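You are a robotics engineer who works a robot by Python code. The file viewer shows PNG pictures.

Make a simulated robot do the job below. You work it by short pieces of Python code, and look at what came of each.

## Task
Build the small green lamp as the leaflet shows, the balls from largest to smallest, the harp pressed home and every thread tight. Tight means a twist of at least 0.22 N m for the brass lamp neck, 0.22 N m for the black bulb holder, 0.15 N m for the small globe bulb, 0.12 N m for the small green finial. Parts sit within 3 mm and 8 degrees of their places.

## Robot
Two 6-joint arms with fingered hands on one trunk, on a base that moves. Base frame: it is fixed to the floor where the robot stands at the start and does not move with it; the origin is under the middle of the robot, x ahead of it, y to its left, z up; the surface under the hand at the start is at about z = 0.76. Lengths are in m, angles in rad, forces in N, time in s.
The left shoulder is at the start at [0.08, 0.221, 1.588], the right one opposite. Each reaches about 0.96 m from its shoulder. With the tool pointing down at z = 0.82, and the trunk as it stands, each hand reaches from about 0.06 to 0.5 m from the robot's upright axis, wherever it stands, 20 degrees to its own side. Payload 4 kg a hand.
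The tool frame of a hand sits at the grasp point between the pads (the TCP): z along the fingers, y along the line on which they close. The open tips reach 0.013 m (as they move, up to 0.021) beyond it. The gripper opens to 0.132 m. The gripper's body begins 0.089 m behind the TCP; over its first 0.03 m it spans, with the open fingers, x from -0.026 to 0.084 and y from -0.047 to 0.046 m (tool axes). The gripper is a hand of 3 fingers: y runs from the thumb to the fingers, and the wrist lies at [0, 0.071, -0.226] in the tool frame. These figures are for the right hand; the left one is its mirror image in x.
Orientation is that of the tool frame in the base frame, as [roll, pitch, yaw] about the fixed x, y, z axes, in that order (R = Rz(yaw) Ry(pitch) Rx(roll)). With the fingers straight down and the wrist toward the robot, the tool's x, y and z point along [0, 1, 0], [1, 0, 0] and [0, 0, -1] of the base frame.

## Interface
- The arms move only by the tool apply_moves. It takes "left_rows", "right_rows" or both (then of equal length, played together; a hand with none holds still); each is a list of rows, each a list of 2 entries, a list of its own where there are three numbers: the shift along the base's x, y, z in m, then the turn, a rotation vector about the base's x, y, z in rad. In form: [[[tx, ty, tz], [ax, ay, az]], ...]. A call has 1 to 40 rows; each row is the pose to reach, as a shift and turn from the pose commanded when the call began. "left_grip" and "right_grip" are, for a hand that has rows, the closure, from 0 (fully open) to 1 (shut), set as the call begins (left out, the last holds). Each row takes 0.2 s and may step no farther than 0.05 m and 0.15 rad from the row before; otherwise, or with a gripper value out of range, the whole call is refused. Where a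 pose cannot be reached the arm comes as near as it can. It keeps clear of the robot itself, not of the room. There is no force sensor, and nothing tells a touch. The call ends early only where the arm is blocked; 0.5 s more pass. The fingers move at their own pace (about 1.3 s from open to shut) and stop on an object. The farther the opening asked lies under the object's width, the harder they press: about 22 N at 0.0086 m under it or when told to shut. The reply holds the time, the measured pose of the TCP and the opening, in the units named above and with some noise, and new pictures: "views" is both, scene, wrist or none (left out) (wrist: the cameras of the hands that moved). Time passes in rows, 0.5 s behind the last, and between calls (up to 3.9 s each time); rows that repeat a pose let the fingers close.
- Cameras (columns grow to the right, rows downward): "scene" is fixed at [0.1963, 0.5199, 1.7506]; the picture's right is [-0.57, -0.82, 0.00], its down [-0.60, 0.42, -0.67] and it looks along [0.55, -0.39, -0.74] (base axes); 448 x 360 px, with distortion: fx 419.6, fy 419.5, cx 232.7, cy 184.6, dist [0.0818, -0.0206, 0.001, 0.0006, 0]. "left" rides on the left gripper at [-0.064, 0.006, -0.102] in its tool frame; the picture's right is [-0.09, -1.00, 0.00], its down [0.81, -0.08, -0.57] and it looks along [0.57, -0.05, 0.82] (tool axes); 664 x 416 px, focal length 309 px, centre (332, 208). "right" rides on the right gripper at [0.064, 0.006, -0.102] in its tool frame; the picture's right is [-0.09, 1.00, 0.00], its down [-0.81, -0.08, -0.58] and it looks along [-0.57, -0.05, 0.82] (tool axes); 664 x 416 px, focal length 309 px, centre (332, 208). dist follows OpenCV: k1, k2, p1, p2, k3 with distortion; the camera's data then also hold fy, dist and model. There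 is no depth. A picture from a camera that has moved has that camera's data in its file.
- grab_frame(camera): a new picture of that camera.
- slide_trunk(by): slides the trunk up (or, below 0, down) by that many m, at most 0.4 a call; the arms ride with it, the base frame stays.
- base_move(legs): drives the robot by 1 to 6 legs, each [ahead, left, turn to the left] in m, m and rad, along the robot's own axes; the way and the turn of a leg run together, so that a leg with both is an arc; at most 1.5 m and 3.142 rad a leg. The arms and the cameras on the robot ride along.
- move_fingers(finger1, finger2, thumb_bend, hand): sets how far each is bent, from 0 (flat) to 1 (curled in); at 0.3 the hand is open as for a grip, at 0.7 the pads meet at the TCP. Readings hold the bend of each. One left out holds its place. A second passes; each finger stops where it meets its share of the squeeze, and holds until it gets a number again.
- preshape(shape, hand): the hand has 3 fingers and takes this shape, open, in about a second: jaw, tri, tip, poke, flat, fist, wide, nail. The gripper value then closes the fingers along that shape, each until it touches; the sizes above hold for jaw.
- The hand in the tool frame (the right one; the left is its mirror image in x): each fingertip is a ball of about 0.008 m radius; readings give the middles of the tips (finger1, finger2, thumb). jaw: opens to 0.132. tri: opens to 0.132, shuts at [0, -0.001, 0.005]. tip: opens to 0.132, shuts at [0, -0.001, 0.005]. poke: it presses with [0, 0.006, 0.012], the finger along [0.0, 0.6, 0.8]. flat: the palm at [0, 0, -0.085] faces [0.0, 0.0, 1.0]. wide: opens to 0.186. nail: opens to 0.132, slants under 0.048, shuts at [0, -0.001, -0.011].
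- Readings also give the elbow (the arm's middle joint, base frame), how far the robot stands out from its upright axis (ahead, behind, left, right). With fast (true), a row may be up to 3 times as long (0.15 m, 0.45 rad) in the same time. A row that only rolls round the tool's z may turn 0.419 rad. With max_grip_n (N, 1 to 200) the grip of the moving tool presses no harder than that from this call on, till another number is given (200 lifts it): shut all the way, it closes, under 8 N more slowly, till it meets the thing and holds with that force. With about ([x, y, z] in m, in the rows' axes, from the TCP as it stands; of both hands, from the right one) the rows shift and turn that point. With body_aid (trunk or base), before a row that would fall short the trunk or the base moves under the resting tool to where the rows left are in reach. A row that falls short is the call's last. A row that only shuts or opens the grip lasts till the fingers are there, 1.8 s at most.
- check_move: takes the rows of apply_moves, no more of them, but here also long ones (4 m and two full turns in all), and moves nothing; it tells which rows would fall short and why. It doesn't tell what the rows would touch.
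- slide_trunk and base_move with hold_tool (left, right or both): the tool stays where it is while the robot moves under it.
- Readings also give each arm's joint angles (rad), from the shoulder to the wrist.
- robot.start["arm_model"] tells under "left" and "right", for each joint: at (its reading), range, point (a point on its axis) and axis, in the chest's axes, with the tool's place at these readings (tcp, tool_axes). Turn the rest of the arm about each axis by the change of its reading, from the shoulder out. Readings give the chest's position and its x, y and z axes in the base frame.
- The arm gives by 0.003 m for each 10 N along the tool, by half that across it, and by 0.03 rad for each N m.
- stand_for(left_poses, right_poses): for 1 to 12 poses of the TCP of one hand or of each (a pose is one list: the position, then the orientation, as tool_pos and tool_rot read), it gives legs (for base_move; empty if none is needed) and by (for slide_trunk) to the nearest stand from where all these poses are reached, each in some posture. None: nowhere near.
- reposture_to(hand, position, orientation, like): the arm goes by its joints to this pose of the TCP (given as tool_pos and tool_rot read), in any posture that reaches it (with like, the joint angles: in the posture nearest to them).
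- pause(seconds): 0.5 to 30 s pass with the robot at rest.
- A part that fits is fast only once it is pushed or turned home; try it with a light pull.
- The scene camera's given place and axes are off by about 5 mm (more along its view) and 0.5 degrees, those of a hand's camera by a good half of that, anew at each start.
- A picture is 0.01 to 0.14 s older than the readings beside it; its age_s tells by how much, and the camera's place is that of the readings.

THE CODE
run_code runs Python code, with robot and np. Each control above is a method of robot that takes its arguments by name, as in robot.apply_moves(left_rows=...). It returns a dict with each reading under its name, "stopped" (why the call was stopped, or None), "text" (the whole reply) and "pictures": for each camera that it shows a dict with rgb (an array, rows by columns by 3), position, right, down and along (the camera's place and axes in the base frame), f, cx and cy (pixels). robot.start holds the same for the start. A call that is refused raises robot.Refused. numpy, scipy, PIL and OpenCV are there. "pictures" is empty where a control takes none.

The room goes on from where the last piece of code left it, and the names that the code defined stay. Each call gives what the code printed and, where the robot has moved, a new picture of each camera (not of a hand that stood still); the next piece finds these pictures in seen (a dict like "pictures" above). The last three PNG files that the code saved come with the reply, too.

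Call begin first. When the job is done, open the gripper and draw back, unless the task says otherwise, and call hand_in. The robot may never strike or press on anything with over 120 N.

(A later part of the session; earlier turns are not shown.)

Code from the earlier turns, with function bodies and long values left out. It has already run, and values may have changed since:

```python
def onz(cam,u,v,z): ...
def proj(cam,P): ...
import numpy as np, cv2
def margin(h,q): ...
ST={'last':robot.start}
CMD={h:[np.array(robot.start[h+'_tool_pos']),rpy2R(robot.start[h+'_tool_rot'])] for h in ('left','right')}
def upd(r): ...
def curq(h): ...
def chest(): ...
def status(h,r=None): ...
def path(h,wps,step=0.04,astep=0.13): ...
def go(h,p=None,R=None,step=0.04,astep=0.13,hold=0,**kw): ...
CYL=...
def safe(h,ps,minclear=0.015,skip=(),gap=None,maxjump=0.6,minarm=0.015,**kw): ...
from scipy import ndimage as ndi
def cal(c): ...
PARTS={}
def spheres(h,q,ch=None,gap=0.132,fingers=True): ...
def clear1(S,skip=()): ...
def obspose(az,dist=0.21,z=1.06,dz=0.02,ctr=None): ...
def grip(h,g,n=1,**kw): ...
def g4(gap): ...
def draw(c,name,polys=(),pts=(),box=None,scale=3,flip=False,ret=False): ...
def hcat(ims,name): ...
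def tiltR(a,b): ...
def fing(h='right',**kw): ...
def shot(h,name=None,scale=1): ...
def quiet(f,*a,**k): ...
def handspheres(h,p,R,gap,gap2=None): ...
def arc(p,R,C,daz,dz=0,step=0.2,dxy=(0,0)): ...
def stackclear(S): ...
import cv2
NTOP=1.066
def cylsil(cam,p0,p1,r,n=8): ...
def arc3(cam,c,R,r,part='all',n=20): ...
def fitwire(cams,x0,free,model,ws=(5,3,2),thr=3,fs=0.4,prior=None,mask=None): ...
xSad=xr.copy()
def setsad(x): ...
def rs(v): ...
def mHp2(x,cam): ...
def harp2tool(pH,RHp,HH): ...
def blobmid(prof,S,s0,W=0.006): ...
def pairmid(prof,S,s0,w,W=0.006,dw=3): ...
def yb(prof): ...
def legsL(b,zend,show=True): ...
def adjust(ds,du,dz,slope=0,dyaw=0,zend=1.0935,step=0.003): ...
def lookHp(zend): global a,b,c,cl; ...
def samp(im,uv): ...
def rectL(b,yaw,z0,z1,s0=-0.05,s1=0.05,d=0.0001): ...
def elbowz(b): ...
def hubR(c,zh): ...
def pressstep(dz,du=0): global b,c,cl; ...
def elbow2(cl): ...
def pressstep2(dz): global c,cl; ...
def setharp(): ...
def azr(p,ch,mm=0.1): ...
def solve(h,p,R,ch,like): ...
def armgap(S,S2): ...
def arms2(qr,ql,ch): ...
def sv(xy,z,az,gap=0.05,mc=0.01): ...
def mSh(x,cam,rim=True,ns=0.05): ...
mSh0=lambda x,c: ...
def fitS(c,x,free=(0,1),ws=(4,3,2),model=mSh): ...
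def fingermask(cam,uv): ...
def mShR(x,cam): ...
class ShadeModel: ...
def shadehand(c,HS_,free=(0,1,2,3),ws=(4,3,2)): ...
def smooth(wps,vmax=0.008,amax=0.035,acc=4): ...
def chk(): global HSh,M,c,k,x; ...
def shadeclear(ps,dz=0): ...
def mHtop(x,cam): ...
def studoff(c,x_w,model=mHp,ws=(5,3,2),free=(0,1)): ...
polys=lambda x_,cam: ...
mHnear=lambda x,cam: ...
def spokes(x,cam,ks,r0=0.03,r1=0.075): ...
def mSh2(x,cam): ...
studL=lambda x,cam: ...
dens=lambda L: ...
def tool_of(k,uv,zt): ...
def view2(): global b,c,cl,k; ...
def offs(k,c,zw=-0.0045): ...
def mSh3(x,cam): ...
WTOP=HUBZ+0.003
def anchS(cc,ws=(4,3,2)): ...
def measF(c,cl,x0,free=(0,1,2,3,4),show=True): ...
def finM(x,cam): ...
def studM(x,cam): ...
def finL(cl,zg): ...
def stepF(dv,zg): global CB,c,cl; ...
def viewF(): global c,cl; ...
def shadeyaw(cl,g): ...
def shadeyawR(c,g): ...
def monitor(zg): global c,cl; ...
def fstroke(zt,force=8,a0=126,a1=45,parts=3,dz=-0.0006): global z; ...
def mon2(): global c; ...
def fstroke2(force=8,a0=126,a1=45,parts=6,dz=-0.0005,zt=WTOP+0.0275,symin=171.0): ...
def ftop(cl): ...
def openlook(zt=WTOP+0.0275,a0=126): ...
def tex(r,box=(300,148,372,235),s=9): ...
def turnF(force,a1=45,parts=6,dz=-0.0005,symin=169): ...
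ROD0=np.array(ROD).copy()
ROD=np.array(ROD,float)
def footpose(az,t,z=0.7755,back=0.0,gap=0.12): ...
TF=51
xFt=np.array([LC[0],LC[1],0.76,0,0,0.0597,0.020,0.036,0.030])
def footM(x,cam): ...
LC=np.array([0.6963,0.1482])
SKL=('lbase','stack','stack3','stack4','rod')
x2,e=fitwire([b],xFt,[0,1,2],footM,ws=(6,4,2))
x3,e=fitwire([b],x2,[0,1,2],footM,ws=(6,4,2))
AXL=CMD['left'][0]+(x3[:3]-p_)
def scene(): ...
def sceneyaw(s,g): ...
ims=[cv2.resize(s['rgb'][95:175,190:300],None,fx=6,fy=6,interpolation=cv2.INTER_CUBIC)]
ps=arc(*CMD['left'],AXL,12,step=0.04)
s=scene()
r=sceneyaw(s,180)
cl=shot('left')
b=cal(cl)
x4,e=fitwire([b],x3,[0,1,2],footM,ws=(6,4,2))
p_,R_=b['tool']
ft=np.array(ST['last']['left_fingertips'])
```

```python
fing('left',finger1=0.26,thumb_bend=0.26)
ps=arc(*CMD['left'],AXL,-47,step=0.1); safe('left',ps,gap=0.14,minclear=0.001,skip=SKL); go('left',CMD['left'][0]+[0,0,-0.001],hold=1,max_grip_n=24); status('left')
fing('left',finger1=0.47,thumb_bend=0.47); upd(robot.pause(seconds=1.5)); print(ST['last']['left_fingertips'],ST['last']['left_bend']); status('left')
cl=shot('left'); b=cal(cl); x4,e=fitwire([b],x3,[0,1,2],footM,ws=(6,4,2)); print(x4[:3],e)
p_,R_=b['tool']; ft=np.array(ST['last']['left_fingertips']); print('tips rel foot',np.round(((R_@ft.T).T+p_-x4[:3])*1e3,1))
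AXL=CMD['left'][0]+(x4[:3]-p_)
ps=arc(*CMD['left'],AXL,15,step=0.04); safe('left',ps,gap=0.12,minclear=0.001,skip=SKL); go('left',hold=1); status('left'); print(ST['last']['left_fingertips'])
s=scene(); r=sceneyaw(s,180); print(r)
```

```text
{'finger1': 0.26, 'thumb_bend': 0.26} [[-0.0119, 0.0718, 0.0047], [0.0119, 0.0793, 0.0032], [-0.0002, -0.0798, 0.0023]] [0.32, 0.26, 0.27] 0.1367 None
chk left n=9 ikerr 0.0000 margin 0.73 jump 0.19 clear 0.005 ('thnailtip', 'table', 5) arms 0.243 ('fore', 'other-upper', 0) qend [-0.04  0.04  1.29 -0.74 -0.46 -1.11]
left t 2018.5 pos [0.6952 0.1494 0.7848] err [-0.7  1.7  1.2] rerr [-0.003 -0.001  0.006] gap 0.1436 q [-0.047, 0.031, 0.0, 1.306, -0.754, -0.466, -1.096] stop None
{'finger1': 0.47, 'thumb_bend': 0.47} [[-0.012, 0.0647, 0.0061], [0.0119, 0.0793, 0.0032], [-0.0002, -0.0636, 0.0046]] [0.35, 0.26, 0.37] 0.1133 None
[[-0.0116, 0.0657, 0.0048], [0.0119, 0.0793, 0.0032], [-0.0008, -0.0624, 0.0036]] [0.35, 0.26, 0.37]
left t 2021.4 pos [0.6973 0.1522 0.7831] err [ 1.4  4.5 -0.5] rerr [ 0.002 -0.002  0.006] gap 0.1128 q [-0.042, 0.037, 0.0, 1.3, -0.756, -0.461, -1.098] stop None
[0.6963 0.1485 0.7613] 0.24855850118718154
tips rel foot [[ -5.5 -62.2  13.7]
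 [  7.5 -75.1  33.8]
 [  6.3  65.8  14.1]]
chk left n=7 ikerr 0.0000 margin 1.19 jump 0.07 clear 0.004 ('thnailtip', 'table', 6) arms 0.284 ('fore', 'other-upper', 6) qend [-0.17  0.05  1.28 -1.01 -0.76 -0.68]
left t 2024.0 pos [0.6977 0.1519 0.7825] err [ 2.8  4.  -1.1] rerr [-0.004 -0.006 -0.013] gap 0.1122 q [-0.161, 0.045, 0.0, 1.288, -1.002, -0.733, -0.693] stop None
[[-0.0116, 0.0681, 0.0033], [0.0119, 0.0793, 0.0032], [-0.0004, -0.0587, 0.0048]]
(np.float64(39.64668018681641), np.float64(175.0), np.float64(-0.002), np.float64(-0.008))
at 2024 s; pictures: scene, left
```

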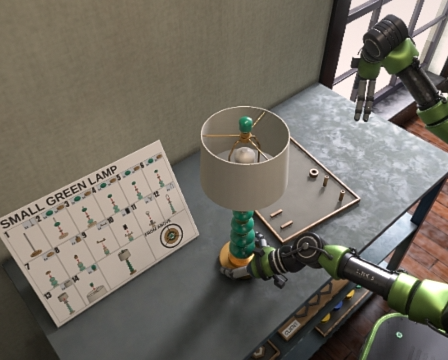

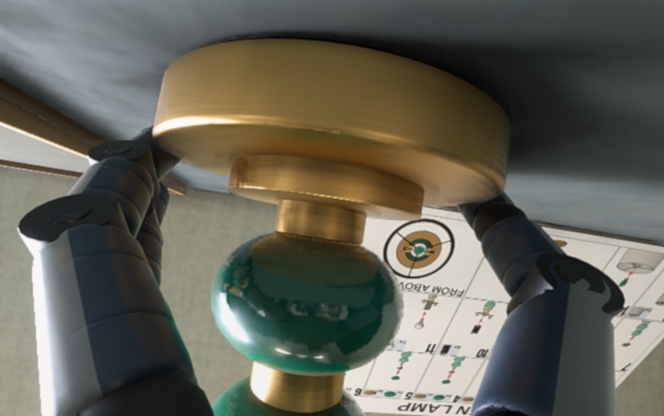

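```python
print(ST['last']['left_bend'])
fing('left',thumb_bend=0.39); status('left')
def footnow(x0):
    cl=shot('left'); b=cal(cl); best=None
    for d in ((0,0),(-0.004,-0.005),(0,-0.005),(-0.004,0),(0.004,0),(0,0.005)):
        x=x0.copy(); x[:2]+=d
        x,e=fitwire([b],x,[0,1,2],footM,ws=(8,5,3,2))
        if abs(x[2]-0.7615)<0.003 and (best is None or e<best[1]): best=(x,e)
    x,e=best; p_,R_=b['tool']; ft=np.array(ST['last']['left_fingertips']); T_=(R_@ft.T).T+p_-x[:3]; d=T_[2]-T_[0]; d[2]=0; d/=np.linalg.norm(d); n=np.array([d[1],-d[0],0])
    print('  foot',np.round(x[:3],4),round(e,2),'pinch line ahead of centre %.1f'%(T_[0]@n*1e3),'tip z',np.round(T_[[0,2],2]*1e3,1),np.round(ft[:,1]*1e3,1)); return x,CMD['left'][0]+(x[:3]-p_)
x4,AXL=footnow(x4)
ps=arc(*CMD['left'],AXL,20,step=0.04); safe('left',ps,gap=0.12,minclear=0.001,skip=SKL); go('left',hold=1); status('left')
x4,AXL=footnow(x4); LC=x4[:2]+[0.0005,0.0005]; s=scene(); r=sceneyaw(s,190); print(r)
```

```text
[0.34, 0.26, 0.38]
{'thumb_bend': 0.39} [[-0.0119, 0.0657, 0.005], [0.0119, 0.0793, 0.0032], [0.0, -0.0622, 0.0065]] [0.35, 0.26, 0.35] 0.1138 None
left t 2025.4 pos [0.6942 0.1484 0.7843] err [-0.7  0.5  0.7] rerr [ 0.003 -0.004  0.015] gap 0.1138 q [-0.176, 0.044, 0.0, 1.29, -1.018, -0.771, -0.665] stop None
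  foot [0.6944 0.144  0.7617] 0.38 pinch line ahead of centre 1.7 tip z [14.7 14.2] [ 65.7  79.3 -62.2]
chk left n=9 ikerr 0.0000 margin 0.85 jump 0.05 clear 0.004 ('thnailtip', 'table', 0) arms 0.254 ('fore', 'other-upper', 8) qend [-0.31  0.14  1.16 -1.07 -1.15 -0.37]
left t 2028.2 pos [0.6932 0.1501 0.7836] err [-0.   2.5 -0. ] rerr [ 0.003 -0.001 -0.008] gap 0.1132 q [-0.309, 0.129, 0.0, 1.185, -1.075, -1.15, -0.374] stop None
  foot [0.6934 0.1439 0.7627] 0.2 pinch line ahead of centre 3.4 tip z [12.4 13.2] [ 67.1  79.3 -60.8]
(np.float64(41.26445548235947), np.float64(176.0), np.float64(0.0), np.float64(-0.004))
at 2028 s; pictures: scene, left
```

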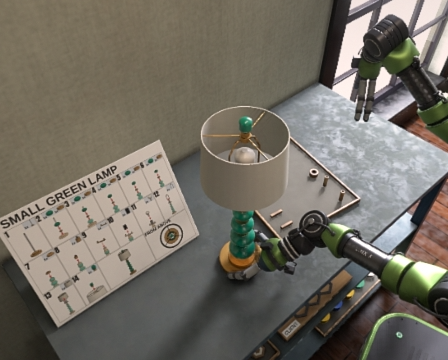

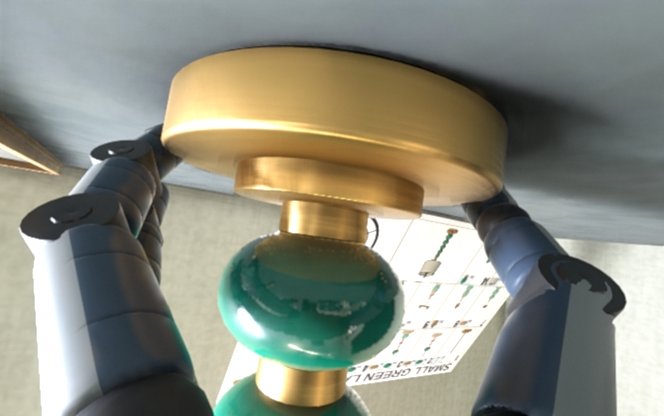

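```python
fing('left',finger1=0.26,thumb_bend=0.26); upd(robot.pause(seconds=1))
x4,AXL=footnow(x4); LC=x4[:2].copy(); ROD[:2]=LC
def toaz(az1,z=0.7765,back=0.002):
    p,R=CMD['left']; az0=np.degrees(np.arctan2(R[1,2],R[0,2])); p1,R1=footpose(az1,TF,z=z,back=back); a1=np.degrees(np.arctan2(R1[1,2],R1[0,2]))
    ps=arc(p,R,AXL,a1-az0,step=0.1); ps+= [(p1+np.array([-0.0005,-0.001,0]),R1)]; return ps
safe('left',toaz(-3),gap=0.14,minclear=0.001,skip=SKL); go('left',hold=1); status('left')
x4,AXL=footnow(x4)
grip('left',g4(0.100),n=4,max_grip_n=22); status('left'); x4,AXL=footnow(x4)
ps=arc(*CMD['left'],AXL,15,step=0.04); safe('left',ps,gap=0.12,minclear=0.001,skip=SKL); go('left',hold=1); status('left')
x4,AXL=footnow(x4); LC=x4[:2]+[0.0005,0.0005]; s=scene(); r=sceneyaw(s,190); print(r)
```

```text
{'finger1': 0.26, 'thumb_bend': 0.26} [[-0.0117, 0.0779, 0.0034], [0.0119, 0.0793, 0.0032], [-0.0001, -0.0823, -0.0004]] [0.26, 0.26, 0.23] 0.1469 None
  foot [0.6936 0.1399 0.7637] 0.22 pinch line ahead of centre 2.5 tip z [13.  13.6] [ 78.2  79.3 -78.9]
chk left n=8 ikerr 0.0000 margin 0.95 jump 0.17 clear 0.004 ('thnailtip', 'table', 6) arms 0.260 ('fore', 'other-upper', 0) qend [-0.06  0.02  1.32 -0.76 -0.47 -1.09]
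left t 2033.3 pos [0.6918 0.1391 0.7835] err [ 0.5 -0.4 -0.6] rerr [ 0.001 -0.005  0.   ] gap 0.1427 q [-0.063, 0.01, 0.0, 1.328, -0.77, -0.475, -1.075] stop None
  foot [0.6946 0.1432 0.7611] 0.21 pinch line ahead of centre -4.5 tip z [15.4 16.1] [ 78.2  79.3 -78.9]
left t 2035.1 pos [0.6922 0.1434 0.7826] err [ 0.9  3.9 -1.5] rerr [ 0.002 -0.005  0.006] gap 0.111 q [-0.056, 0.014, 0.0, 1.326, -0.768, -0.473, -1.08] stop None
  foot [0.6943 0.1434 0.7606] 0.39 pinch line ahead of centre -2.0 tip z [13.  14.1] [ 61.9  45.1 -63.5]
chk left n=7 ikerr 0.0000 margin 1.17 jump 0.07 clear 0.005 ('thnailtip', 'table', 6) arms 0.281 ('fore', 'other-upper', 6) qend [-0.19  0.03  1.31 -1.01 -0.78 -0.67]
left t 2037.5 pos [0.6912 0.1411 0.7845] err [0.1 2.1 0.4] rerr [ 0.003 -0.005 -0.005] gap 0.1097 q [-0.188, 0.024, 0.0, 1.312, -1.019, -0.764, -0.667] stop None
  foot [0.692  0.1469 0.7613] 0.2 pinch line ahead of centre -0.9 tip z [14.3 14.9] [ 64.2  45.1 -63. ]
(np.float64(34.97365417197817), np.float64(201.0), np.float64(0.012), np.float64(0.0))
at 2038 s; pictures: scene, left
```

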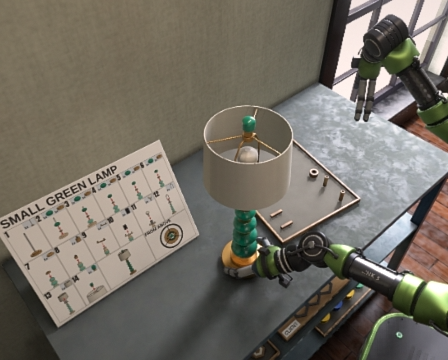

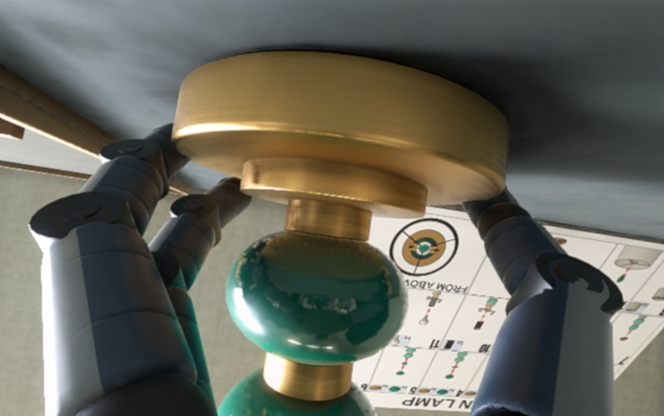

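```python
fing('left',finger2=0.26); upd(robot.pause(seconds=1.5)); status('left')
x4,AXL=footnow(x4); LC=x4[:2]+[0.0005,0.0005]
def sceneyaw(s,g,W=0.02):
    im=s['rgb'].astype(float); Y=im[...,0]-im[...,2]; best=None; rr=np.linspace(0.025,0.078,16)
    A=np.arange(g-30,g+31,1.0); an=np.radians(A[:,None]+np.array([0,120,240]))[...,None]
    for dx in np.arange(-W,W+1e-4,0.002):
        for dy in np.arange(-W,W+1e-4,0.002):
            P=np.stack([LC[0]+dx+rr*np.cos(an),LC[1]+dy+rr*np.sin(an),np.full(an.shape[:2]+(16,),WTOP-0.001)],-1).reshape(-1,3)
            v=np.sort(samp(Y,proj(s,P)).reshape(len(A),-1),axis=1)[:,:38].mean(1); i=v.argmax()
            if best is None or v[i]>best[0]: best=(round(v[i],1),A[i],round(dx,3),round(dy,3))
    return best
s=scene(); print(sceneyaw(s,195))
```

```text
{'finger2': 0.26} [[-0.0118, 0.0642, 0.0064], [0.0123, 0.0695, 0.006], [0.0, -0.0623, 0.0058]] [0.36, 0.33, 0.35] 0.1116 None
left t 2039.9 pos [0.6925 0.1402 0.784 ] err [ 1.4  1.2 -0.1] rerr [ 0.003 -0.001 -0.004] gap 0.1116 q [-0.19, 0.026, 0.0, 1.312, -1.012, -0.771, -0.675] stop None
  foot [0.6907 0.153  0.7607] 0.36 pinch line ahead of centre 1.0 tip z [14.6 15.6] [ 64.2  73.3 -62.3]
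(np.float64(35.5), np.float64(201.0), np.float64(0.014), np.float64(-0.006))
at 2040 s; pictures: scene
```

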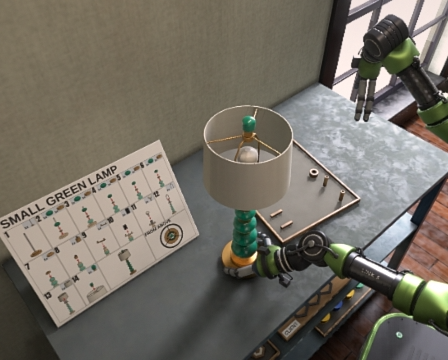

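```python
def footnow(show=False):
    cl=shot('left'); b=cal(cl); best=None; p_,R_=b['tool']; ft=np.array(ST['last']['left_fingertips']); T0=(R_@ft.T).T+p_; m=(T0[0]+T0[2])/2
    for dx in (-0.005,0,0.005):
      for dy in (-0.005,0,0.005):
        x=xFt.copy(); x[:3]=[m[0]+dx,m[1]+dy,0.7613]
        x,e=fitwire([b],x,[0,1,2],footM2,ws=(6,4,2))
        sc=edgescore(b,footM2(x,b))
        if abs(x[2]-0.7613)<0.004 and (best is None or sc>best[2]): best=(x,e,sc)
    x,e,sc=best; x5,e5=fitwire([b],x,[0,1,2,3,4],footM2,ws=(3,2)); T_=T0-x[:3]; d=T_[2]-T_[0]; d[2]=0; d/=np.linalg.norm(d); n=np.array([d[1],-d[0],0])
    print('  foot',np.round(x[:3],4),round(e,2),round(sc,1),'tilt',np.round(x5[3:5],3),'pinch ahead %.1f'%(T_[0]@n*1e3),'tip z',np.round(T_[[0,2],2]*1e3,1),np.round(ft[:,1]*1e3,1))
    if show: draw(b,'a',polys=[dens(footM2(x,b))],scale=2,flip=True)
    return x,CMD['left'][0]+(x[:3]-p_)
def footM2(x,cam):
    c_=x[:3]; R=tiltR(x[3],x[4]); Z=R[:,2]
    return cylsil(cam,c_+Z*0.002,c_+Z*0.018,x[5],10)+[arc3(cam,c_+Z*0.0003,R,x[5],'near',36)[7:-7]]+cylsil(cam,c_+Z*0.022,c_+Z*0.029,0.036,6)+cylsil(cam,c_+Z*0.032,c_+Z*0.041,0.017,6)
def edgescore(b,L):
    g=np.linalg.norm(np.stack([ndi.gaussian_gradient_magnitude(b['rgb'][...,k].astype(float),1) for k in range(3)],-1),axis=-1); return np.mean([np.median(samp(g,proj(b,l))) for l in L])
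x4,AXL=footnow(True); LC=x4[:2]+[0.0005,0.0005]; s=scene(); r=sceneyaw(s,195); print(r)
an=np.radians(r[1]+np.array([0,120,240])); P=np.concatenate([[np.r_[LC+r[2:]+q*np.array([np.cos(a_),np.sin(a_)]),WTOP] for q in np.linspace(0.02,0.08,10)] for a_ in an])
draw(s,'b',polys=[P],box=(190,95,310,290),scale=5)
```

```text
foot [0.6942 0.1376 0.7615] 0.39 22.1 tilt [-0.005 -0.005] pinch ahead -0.1 tip z [13.8 14.8] [ 64.2  73.3 -62.3]
(np.float64(35.3), np.float64(201.0), np.float64(0.012), np.float64(0.01))
at 2040 s; pictures: a.png, b.png
```

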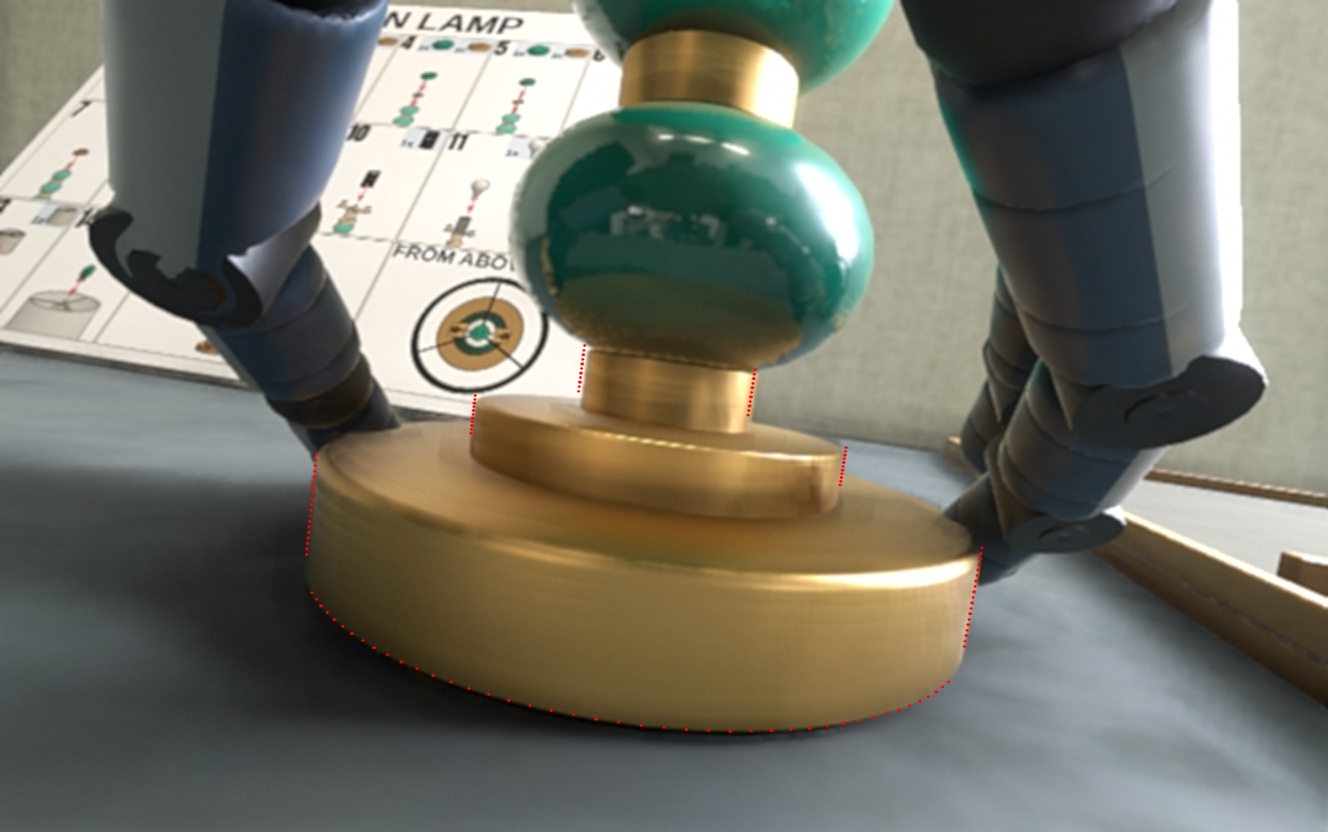

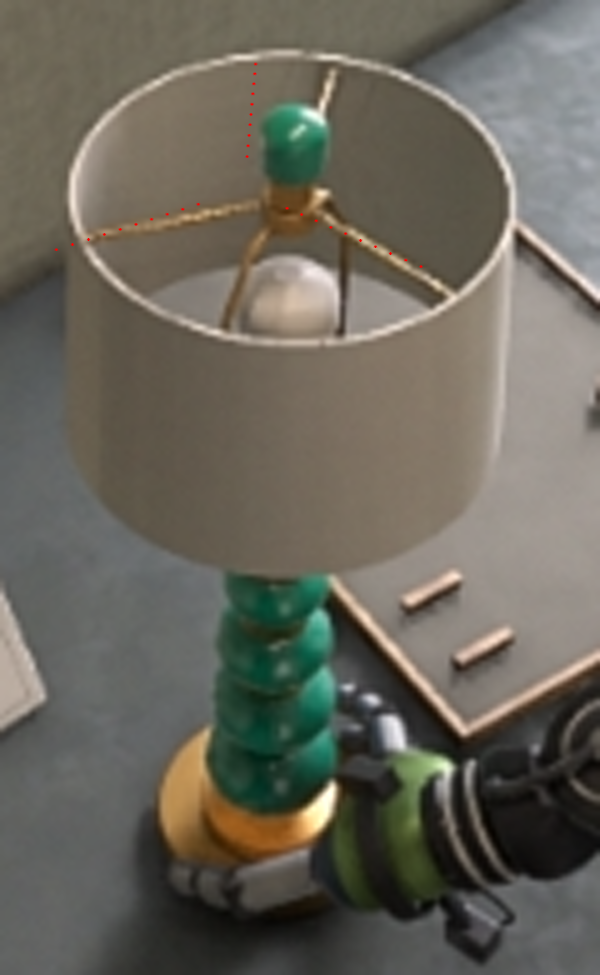

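```python
s=scene(); r=sceneyaw(s,190,0.006); print(r); g=r[1]
for i in range(3):
    AX=AXL.copy(); ps=arc(*CMD['left'],AX,16,step=0.04,dxy=(0.001,0.002)); quiet(safe,'left',ps,gap=0.12,minclear=0.001,skip=SKL); go('left',hold=1); status('left')
    x4,AXL=footnow(); LC=x4[:2]+[0.0005,0.0005]; s=scene(); r=sceneyaw(s,g+10,0.006); print(r)
    if r[1]-g<6 or np.linalg.norm(x4[:2]-ROD0[:2])>0.018: break
    g=r[1]
an=np.radians(r[1]+np.array([0,120,240])); P=np.concatenate([[np.r_[LC+r[2:]+q*np.array([np.cos(a_),np.sin(a_)]),WTOP] for q in np.linspace(0.02,0.08,10)] for a_ in an])
draw(s,'b',polys=[P],box=(190,95,310,290),scale=5)
```

```text
(np.float64(31.5), np.float64(188.0), np.float64(-0.006), np.float64(-0.006))
left t 2042.2 pos [0.6925 0.1416 0.7837] err [ 1.1  1.2 -0.4] rerr [ 0.001 -0.003  0.001] gap 0.1118 q [-0.305, 0.099, 0.0, 1.227, -1.07, -1.098, -0.415] stop None
  foot [0.6935 0.1366 0.7613] 0.26 25.2 tilt [-0.001 -0.006] pinch ahead 2.2 tip z [14.6 14.4] [ 64.7  73.3 -60.6]
(np.float64(37.9), np.float64(212.0), np.float64(0.004), np.float64(0.006))
left t 2044.6 pos [0.6924 0.1432 0.7844] err [1.3 1.4 0.3] rerr [ 0.    -0.002 -0.017] gap 0.1126 q [-0.377, 0.211, 0.0, 1.082, -1.047, -1.365, -0.222] stop None
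  foot [0.6947 0.1372 0.7618] 0.44 32.5 tilt [ 0.    -0.004] pinch ahead 3.0 tip z [15.7 14.4] [ 66.1  73.3 -60.6]
(np.float64(37.3), np.float64(213.0), np.float64(0.004), np.float64(0.006))
at 2045 s; pictures: scene, left, b.png
```

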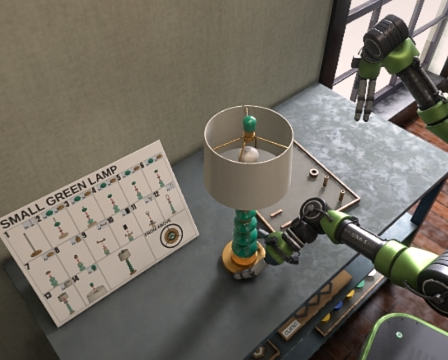

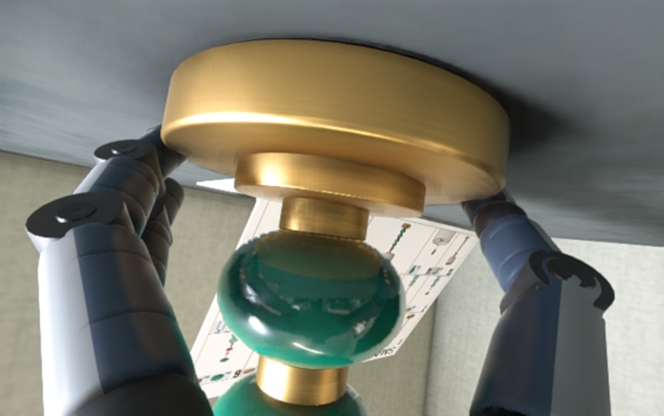

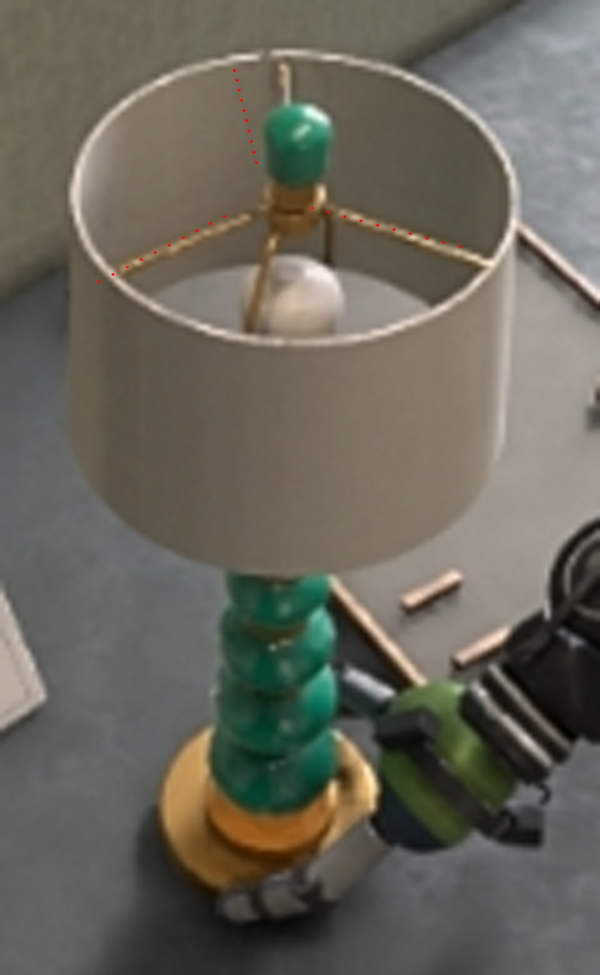

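```python
def sceneyaw2(s,g):
    im=s['rgb'].astype(float); G=(im[...,1]-im[...,0]>25)&(im[...,1]>im[...,2]); G[145:]=False; G[:100]=False; G[:,:225]=False; G[:,275:]=False
    lab,n=ndi.label(G); i=1+np.argmax(ndi.sum(G,lab,range(1,n+1))); v,u_=ndi.center_of_mass(lab==i); C=onz(s,u_,v,WTOP+0.0275)
    Y=im[...,0]-im[...,2]; rr=np.linspace(0.03,0.078,16); A=np.arange(g-40,g+41,0.5); an=np.radians(A[:,None]+np.array([0,120,240]))[...,None]
    P=np.stack([C[0]+rr*np.cos(an),C[1]+rr*np.sin(an),np.full(an.shape[:2]+(16,),WTOP-0.001)],-1).reshape(-1,3); v=samp(Y,proj(s,P)).reshape(len(A),-1).mean(1)
    print('  top at',np.round(C[:2],4),'spoke %.1f (%.0f)'%(A[v.argmax()],v.max())); return A[v.argmax()]
g=sceneyaw2(s,200)
fing('left',finger1=0.26,finger2=0.26,thumb_bend=0.26); upd(robot.pause(seconds=1))
x4,AXL=footnow(); LC=x4[:2].copy(); ROD[:2]=LC
safe('left',toaz(0,back=0.0),gap=0.14,minclear=0.001,skip=SKL); go('left',hold=1); x4,AXL=footnow()
grip('left',g4(0.100),n=4,max_grip_n=22); status('left'); x4,AXL=footnow()
for i in range(3):
    da=min(16,243-g); ps=arc(*CMD['left'],AXL,da,step=0.04,dxy=(0.0015,0.002)); quiet(safe,'left',ps,gap=0.12,minclear=0.001,skip=SKL); go('left',hold=1); status('left')
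    x4,AXL=footnow(); s=scene(); g0=g; g=sceneyaw2(s,g+10)
    if g>236 or g-g0<5 or np.linalg.norm(x4[:2]-ROD0[:2])>0.02: break
```

```text
top at [0.6914 0.1338] spoke 206.5 (31)
{'finger1': 0.26, 'finger2': 0.26, 'thumb_bend': 0.26} [[-0.0118, 0.0782, 0.0031], [0.0118, 0.0786, 0.0025], [0.0001, -0.0798, 0.0017]] [0.27, 0.26, 0.24] 0.1432 None
  foot [0.6943 0.1371 0.7619] 0.23 30.3 tilt [ 0.004 -0.006] pinch ahead -0.0 tip z [16.5 15.1] [ 78.2  78.6 -79.4]
chk left n=9 ikerr 0.0000 margin 0.72 jump 0.16 clear 0.004 ('thnailtip', 'table', 7) arms 0.240 ('fore', 'other-upper', 0) qend [-0.1   0.02  1.31 -0.85 -0.54 -0.96]
  foot [0.6924 0.1366 0.7616] 0.32 21.7 tilt [-0.004 -0.002] pinch ahead -0.8 tip z [16.9 14.3] [ 78.2  78.6 -79.4]
left t 2051.2 pos [0.694  0.1404 0.7839] err [ 0.   3.8 -0.2] rerr [-0.005 -0.001  0.008] gap 0.1001 q [-0.093, 0.016, 0.0, 1.325, -0.84, -0.539, -0.967] stop None
  foot [0.6931 0.1371 0.7612] 0.34 22.6 tilt [-0.005 -0.001] pinch ahead 0.6 tip z [14.4 15.4] [ 64.4  42.3 -63.5]
left t 2054.3 pos [0.697  0.1411 0.7843] err [2.6 2.3 0.2] rerr [ 0.004 -0.004 -0.008] gap 0.1029 q [-0.222, 0.049, 0.0, 1.286, -1.04, -0.848, -0.6] stop None
numpy/_core/fromnumeric.py:3860: RuntimeWarning: Mean of empty slice.
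  return _methods._mean(a, axis=axis, dtype=dtype,
numpy/_core/_methods.py:144: RuntimeWarning: invalid value encountered in scalar divide
  ret = ret.dtype.type(ret / rcount)
  foot [0.6927 0.1368 0.7612] 0.37 19.1 tilt [-0.003 -0.001] pinch ahead 4.6 tip z [15.7 17.1] [ 63.7  50.1 -63.5]
  top at [0.6914 0.1337] spoke 206.5 (31)
at 2054 s; pictures: scene, left
```

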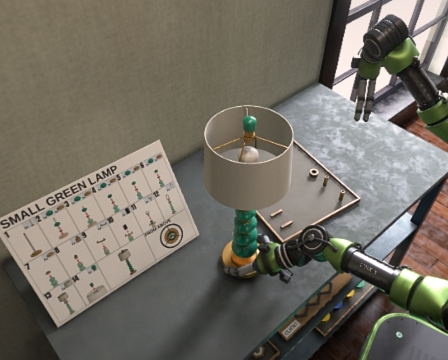

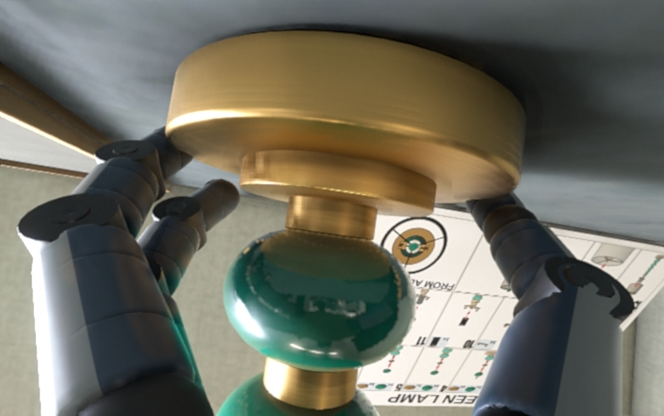

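```python
import warnings; warnings.filterwarnings('ignore')
fing('left',finger1=0.26,finger2=0.26,thumb_bend=0.26); upd(robot.pause(seconds=1))
x4,AXL=footnow(); LC=x4[:2].copy(); ROD[:2]=LC
safe('left',toaz(12,z=0.7748,back=0.002),gap=0.14,minclear=0.001,skip=SKL); go('left',hold=1); x4,AXL=footnow()
grip('left',g4(0.066),n=5,max_grip_n=22); status('left'); x4,AXL=footnow(True); print(ST['last']['left_bend'])
ps=arc(*CMD['left'],AXL,14,step=0.04); quiet(safe,'left',ps,gap=0.12,minclear=0.001,skip=SKL); go('left',hold=1); status('left')
x4,AXL=footnow(); s=scene(); g=sceneyaw2(s,g+10)
```

```text
{'finger1': 0.26, 'finger2': 0.26, 'thumb_bend': 0.26} [[-0.0119, 0.0786, 0.0029], [0.0126, 0.0757, 0.0037], [-0.0005, -0.0811, 0.0015]] [0.25, 0.28, 0.19] 0.1454 None
  foot [0.6929 0.136  0.7619] 0.33 18.8 tilt [-0.002 -0.007] pinch ahead 0.7 tip z [16.9 15.9] [ 78.6  78.7 -80.4]
chk left n=2 ikerr 0.0000 margin 1.18 jump 0.09 clear 0.002 ('thnailtip', 'table', 1) arms 0.280 ('fore', 'other-upper', 1) qend [-0.2   0.03  1.3  -1.02 -0.78 -0.66]
  foot [0.6937 0.1362 0.7608] 0.27 25.5 tilt [-0.002 -0.003] pinch ahead -3.7 tip z [15.  14.1] [ 78.6  78.6 -80.4]
left t 2060.1 pos [0.6916 0.136  0.7823] err [ 1.2  0.9 -0.1] rerr [ 0.003 -0.001  0.005] gap 0.101 q [-0.204, 0.026, 0.0, 1.309, -1.023, -0.791, -0.651] stop None
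  foot [0.6845 0.1379 0.7635] 0.37 21.3 tilt [-0.004  0.044] pinch ahead 6.3 tip z [10.4 10.2] [ 61.   38.6 -65.2]
[0.38, 0.51, 0.34]
left t 2062.3 pos [0.6916 0.1362 0.7821] err [ 1.  -0.6 -0.3] rerr [0.006 0.001 0.002] gap 0.0994 q [-0.305, 0.086, 0.0, 1.236, -1.073, -1.07, -0.433] stop None
  foot [0.6932 0.1359 0.7612] 0.24 32.3 tilt [ 0.001 -0.006] pinch ahead -1.9 tip z [11.8 12.4] [ 62.5  38.6 -65.2]
  top at [0.6906 0.1334] spoke 222.0 (42)
at 2062 s; pictures: scene, left, a.png
```

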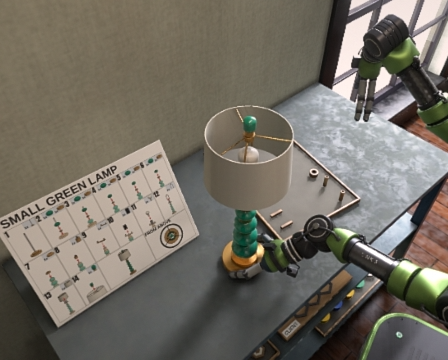

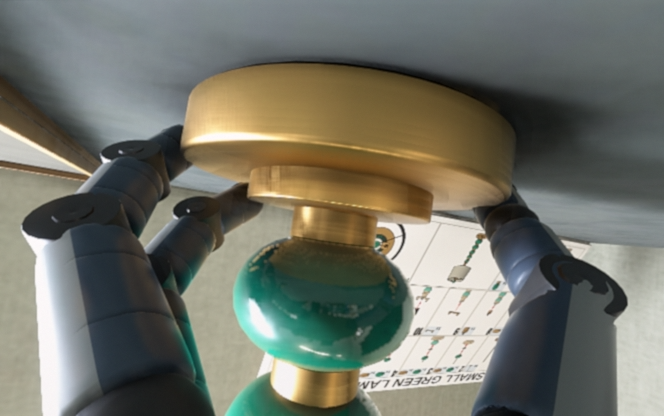

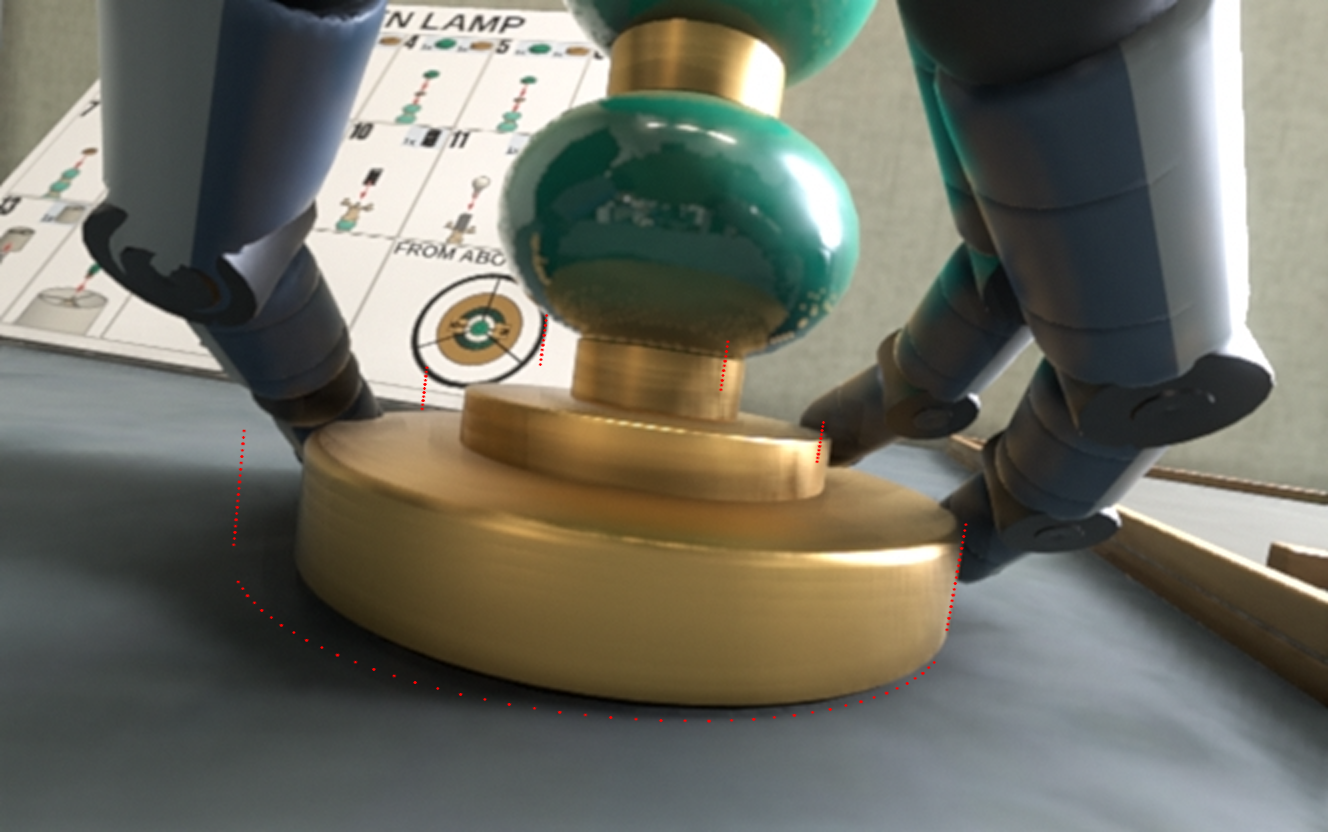

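```python
ps=arc(*CMD['left'],AXL,19,step=0.035,dxy=(0.0045,0.007)); safe('left',ps,gap=0.12,minclear=0.001,skip=SKL); go('left',hold=1); status('left')
x4,AXL=footnow(); s=scene(); g=sceneyaw2(s,g+15)
fing('left',finger1=0.26,finger2=0.26,thumb_bend=0.26); upd(robot.pause(seconds=1.5))
x4,AXL=footnow(); s=scene(); g=sceneyaw2(s,g)
```

```text
chk left n=10 ikerr 0.0000 margin 0.62 jump 0.03 clear 0.003 ('thnailtip', 'table', 9) arms 0.231 ('fore', 'other-upper', 9) qend [-0.38  0.25  1.01 -1.04 -1.39 -0.18]
left t 2065.2 pos [0.6964 0.1432 0.7821] err [ 1.3  0.1 -0.3] rerr [ 0.005 -0.004 -0.022] gap 0.0979 q [-0.379, 0.236, 0.0, 1.038, -1.051, -1.367, -0.194] stop None
  foot [0.6947 0.1381 0.7607] 0.28 31.9 tilt [ 0.003 -0.005] pinch ahead 4.0 tip z [13.4 13.2] [ 62.9  37.6 -64. ]
  top at [0.6921 0.136 ] spoke 235.5 (48)
{'finger1': 0.26, 'finger2': 0.26, 'thumb_bend': 0.26} [[-0.0119, 0.0782, 0.0045], [0.0121, 0.0673, 0.006], [0.0, -0.0817, 0.0009]] [0.26, 0.34, 0.13] 0.145 None
  foot [0.6952 0.1385 0.761 ] 0.2 28.8 tilt [ 0.003 -0.004] pinch ahead 3.5 tip z [13.  13.4] [ 78.2  78.2 -78.8]
  top at [0.6922 0.1361] spoke 235.5 (49)
at 2068 s; pictures: scene, left
```

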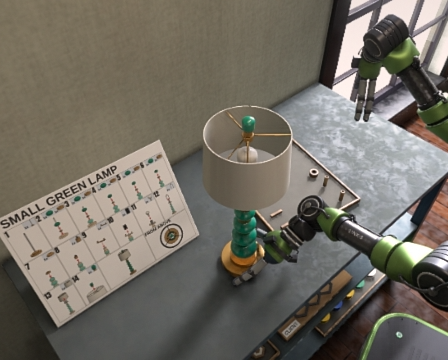

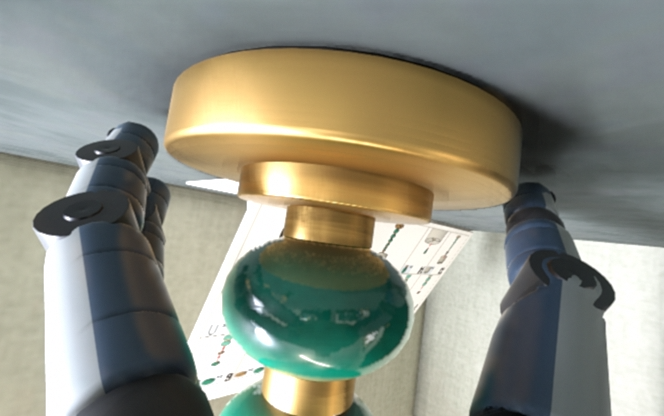

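```python
LC=x4[:2]+[0.0005,0.001]; ROD[:2]=LC; O=np.r_[LC,0]
for k_ in ('rod','lbase','stack','stack3','stack4','cap','neck','holder','bulbOn'): CYL[k_][0],CYL[k_][1]=LC
YAW=143.5; eS=np.array([np.cos(np.radians(YAW)),np.sin(np.radians(YAW)),0]); u=np.array([eS[1],-eS[0],0]); setharp()
PARTS['shadeOn'][:2]=list(LC); PARTS['finOn'][:2]=list(LC); xSad[:3]=[LC[0],LC[1],NTOP]; xSad[3]=np.radians(YAW); setsad(xSad)
p,R=CMD['left']; uu=np.r_[R[:2,2]/np.linalg.norm(R[:2,2]),0]
ps=path('left',[(p-uu*0.006+[0,0,0.008],R,0.004),(p-uu*0.05+[0,0,0.03],R,0.012),(p-uu*0.11+[0,0,0.08],R,0.02)])
print(min(stackclear(handspheres('left',p_,R_,0.143)) for p_,R_ in ps))
safe('left',ps,gap=0.143,minclear=0.001,skip=SKL); grip('left',0,n=1); status('left')
for az,d_,z_,dz in [(50,0.22,1.06,-0.05),(45,0.22,1.06,-0.04),(40,0.22,1.06,-0.03),(30,0.22,1.06,-0.03),(45,0.22,1.03,-0.02)]:
    p,R=obspose(az,d_,z_,dz); ql=solve('left',p,R,chest(),curq('left'))
    print(az,d_,z_,dz,None if ql is None else (np.round(ql,2),round(margin('left',ql),2),clear1(spheres('left',ql)),arms2(curq('right'),ql,chest())))
```

```text
(np.float64(0.009762337632063906), 'f2j1')
chk left n=12 ikerr 0.0000 margin 0.30 jump 0.09 clear 0.005 ('thnailtip', 'table', 0) arms 0.170 ('fore', 'other-fore', 11) qend [-0.57 -0.04  1.61 -1.01 -1.71 -0.35]
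left t 2071.4 pos [0.6142 0.0694 0.8623] err [ 1.2 -0.5 -0.1] rerr [0.005 0.002 0.   ] gap 0.132 q [-0.574, -0.037, 0.0, 1.613, -1.014, -1.71, -0.344] stop None
50 0.22 1.06 -0.05 (array([-0.69,  0.05,  1.81, -1.41, -1.91, -0.55]), np.float64(0.1), (0.05033795297978335, 'thj2', 'shadeOn'), (0.09207016592513899, 'fore', 'other-fore'))
45 0.22 1.06 -0.04 (array([-0.66, -0.01,  1.91, -1.37, -1.82, -0.64]), np.float64(0.19), (0.04530729606187142, 'thj2', 'shadeOn'), (0.11098432018556299, 'fore', 'other-fore'))
40 0.22 1.06 -0.03 (array([-0.62, -0.06,  2.01, -1.31, -1.73, -0.74]), np.float64(0.27), (0.04061903140545117, 'thj2', 'shadeOn'), (0.13307250062131087, 'fore', 'other-fore'))
30 0.22 1.06 -0.03 (array([-0.52, -0.18,  2.13, -1.21, -1.5 , -0.81]), np.float64(0.44), (0.040619140409499134, 'thj2', 'shadeOn'), (0.18050864558755259, 'fore', 'other-fore'))
45 0.22 1.03 -0.02 (array([-0.63,  0.  ,  1.89, -1.3 , -1.83, -0.68]), np.float64(0.17), (0.05687808855292814, 'f2j1', 'shadeOn'), (0.11607576802556537, 'fore', 'other-fore'))
at 2071 s; pictures: scene, left
```

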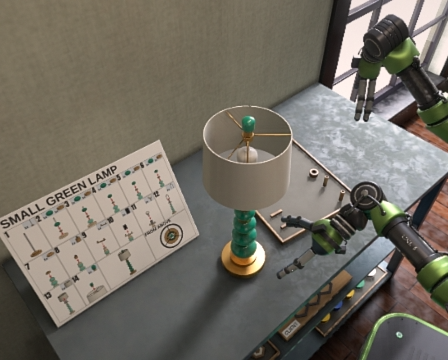

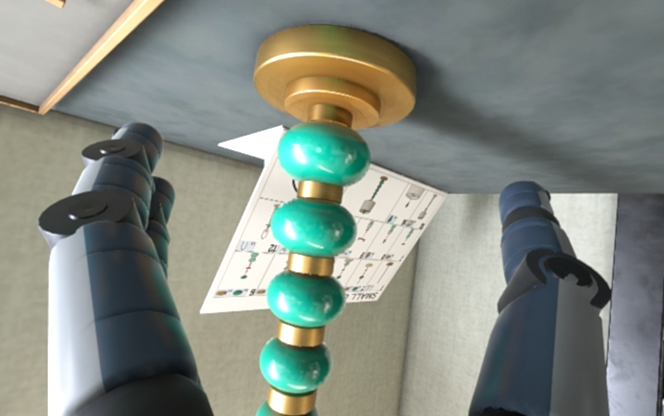

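```python
import inspect
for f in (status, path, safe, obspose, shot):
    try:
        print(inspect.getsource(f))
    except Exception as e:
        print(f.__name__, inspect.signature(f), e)
status('left'); status('right')
from PIL import Image
r=robot.grab_frame(camera='scene')
im=r['pictures']['scene']['rgb']
Image.fromarray(im).resize((1344,1080),Image.LANCZOS).save('fin_scene.png')
print(r['text'][:1500])
```

```text
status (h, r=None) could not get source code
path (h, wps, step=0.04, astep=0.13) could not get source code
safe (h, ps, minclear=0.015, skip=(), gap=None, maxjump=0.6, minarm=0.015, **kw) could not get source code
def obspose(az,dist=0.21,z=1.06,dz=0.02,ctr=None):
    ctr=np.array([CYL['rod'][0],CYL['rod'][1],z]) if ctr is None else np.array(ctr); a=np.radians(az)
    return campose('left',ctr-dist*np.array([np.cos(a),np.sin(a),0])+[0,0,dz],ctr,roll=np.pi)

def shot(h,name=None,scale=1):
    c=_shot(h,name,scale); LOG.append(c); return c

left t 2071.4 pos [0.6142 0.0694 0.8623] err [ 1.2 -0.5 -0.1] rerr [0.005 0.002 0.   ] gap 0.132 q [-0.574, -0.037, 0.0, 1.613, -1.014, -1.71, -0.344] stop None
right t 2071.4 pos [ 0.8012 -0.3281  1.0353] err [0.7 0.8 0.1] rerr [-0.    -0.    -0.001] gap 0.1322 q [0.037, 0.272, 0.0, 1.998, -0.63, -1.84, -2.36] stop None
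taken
at 2071 s; pictures: fin_scene.png
```

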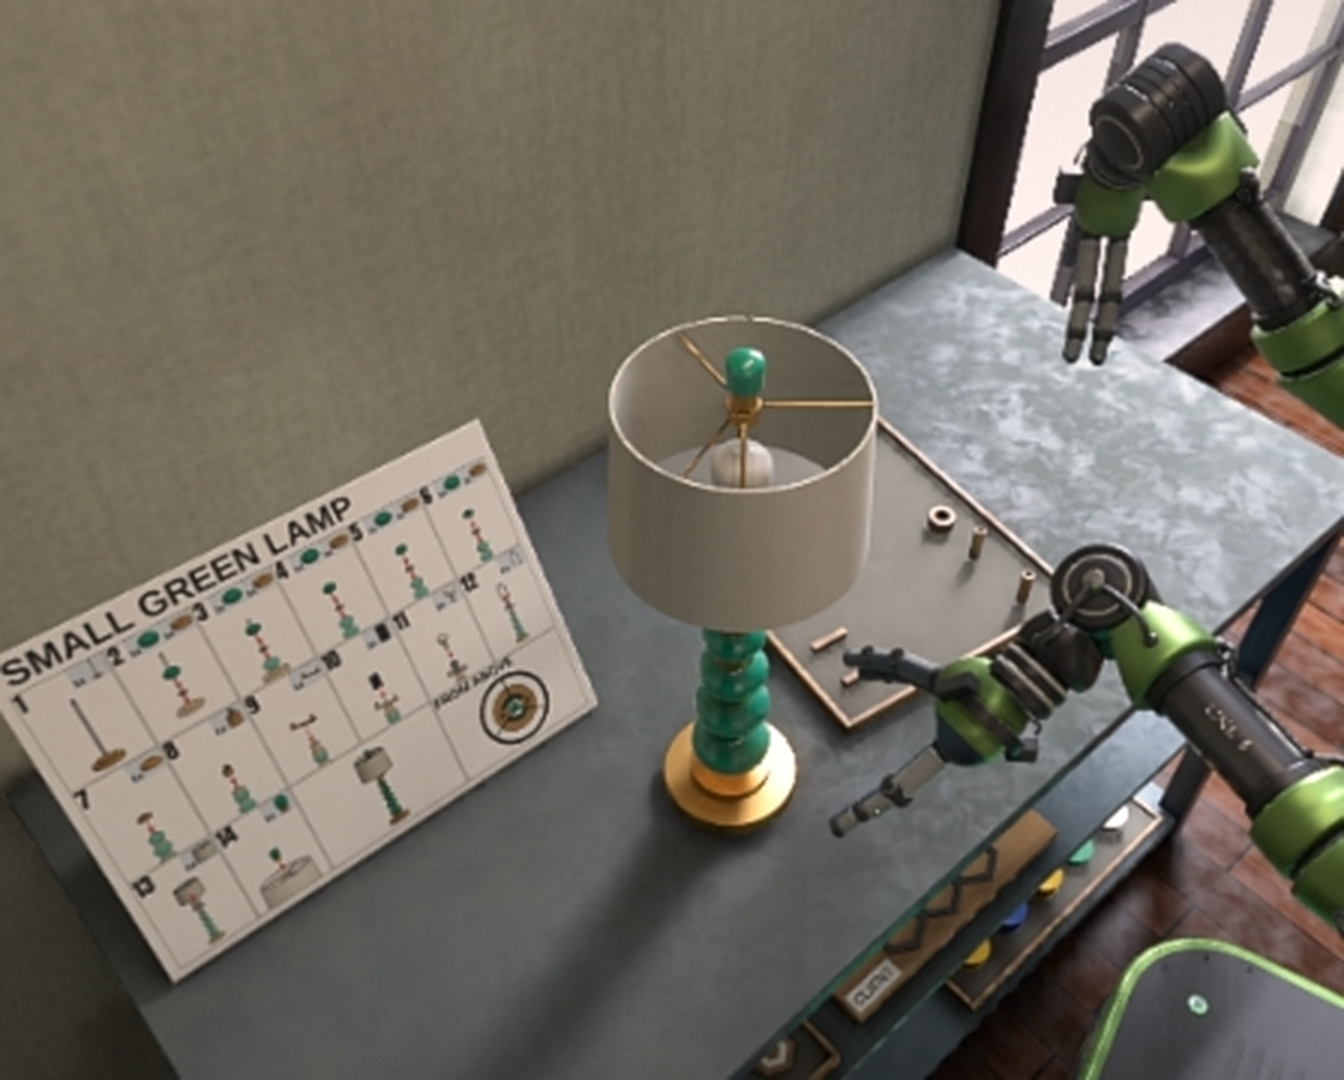

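```python
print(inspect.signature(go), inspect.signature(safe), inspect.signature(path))
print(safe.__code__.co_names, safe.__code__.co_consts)
print(CYL)
p,R=obspose(40,0.22,1.06,-0.03)
print(p,R)
print(CMD['left'])
ps=path('left',[(p,R,0.025)])
print(len(ps))
for q in ps[::2]: print(np.round(q[0],3))
```

```text
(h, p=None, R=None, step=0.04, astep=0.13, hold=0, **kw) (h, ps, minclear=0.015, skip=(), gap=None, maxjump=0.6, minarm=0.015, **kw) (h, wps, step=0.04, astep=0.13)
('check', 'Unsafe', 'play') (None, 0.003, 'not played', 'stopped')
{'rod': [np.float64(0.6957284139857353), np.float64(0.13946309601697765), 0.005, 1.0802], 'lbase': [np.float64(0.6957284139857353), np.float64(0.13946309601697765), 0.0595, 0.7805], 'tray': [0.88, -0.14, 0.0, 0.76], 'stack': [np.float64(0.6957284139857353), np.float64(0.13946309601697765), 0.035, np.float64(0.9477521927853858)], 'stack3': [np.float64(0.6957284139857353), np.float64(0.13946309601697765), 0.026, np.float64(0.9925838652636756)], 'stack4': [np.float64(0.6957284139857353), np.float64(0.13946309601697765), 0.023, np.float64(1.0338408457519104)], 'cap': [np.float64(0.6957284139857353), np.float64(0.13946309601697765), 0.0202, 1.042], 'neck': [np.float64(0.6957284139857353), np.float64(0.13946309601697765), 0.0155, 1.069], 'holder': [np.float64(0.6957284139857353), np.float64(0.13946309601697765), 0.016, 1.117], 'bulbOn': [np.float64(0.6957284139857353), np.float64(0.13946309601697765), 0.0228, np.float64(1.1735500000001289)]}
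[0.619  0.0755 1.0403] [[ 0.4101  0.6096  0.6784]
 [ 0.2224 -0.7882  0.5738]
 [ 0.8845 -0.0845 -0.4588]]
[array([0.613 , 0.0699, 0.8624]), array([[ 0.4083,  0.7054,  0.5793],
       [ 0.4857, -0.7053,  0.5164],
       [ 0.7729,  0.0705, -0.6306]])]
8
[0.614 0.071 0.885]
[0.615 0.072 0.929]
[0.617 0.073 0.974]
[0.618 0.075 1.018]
at 2071 s; pictures: none, as the robot has not moved
```

```python
r=safe('left',ps,minclear=0.015)
status('left')
c=robot.grab_frame(camera='left')['pictures']['left']
im=np.rot90(c['rgb'],2)
Image.fromarray(np.ascontiguousarray(im)).resize((1328,832),Image.LANCZOS).save('fin_left.png')
Image.fromarray(np.ascontiguousarray(im[100:320,232:432])).resize((1000,1100),Image.LANCZOS).save('fin_left_zoom.png')
```

```text
chk left n=8 ikerr 0.0000 margin 0.26 jump 0.06 clear 0.041 ('thj2', 'shadeOn', 7) arms 0.133 ('fore', 'other-fore', 7) qend [-0.62 -0.06  2.01 -1.31 -1.73 -0.74]
left t 2073.6 pos [0.6207 0.0772 1.0396] err [ 1.7  1.7 -0.7] rerr [-0.     0.     0.009] gap 0.132 q [-0.62, -0.059, 0.0, 2.016, -1.312, -1.744, -0.737] stop None
at 2074 s; pictures: scene, left, fin_left.png, fin_left_zoom.png
```

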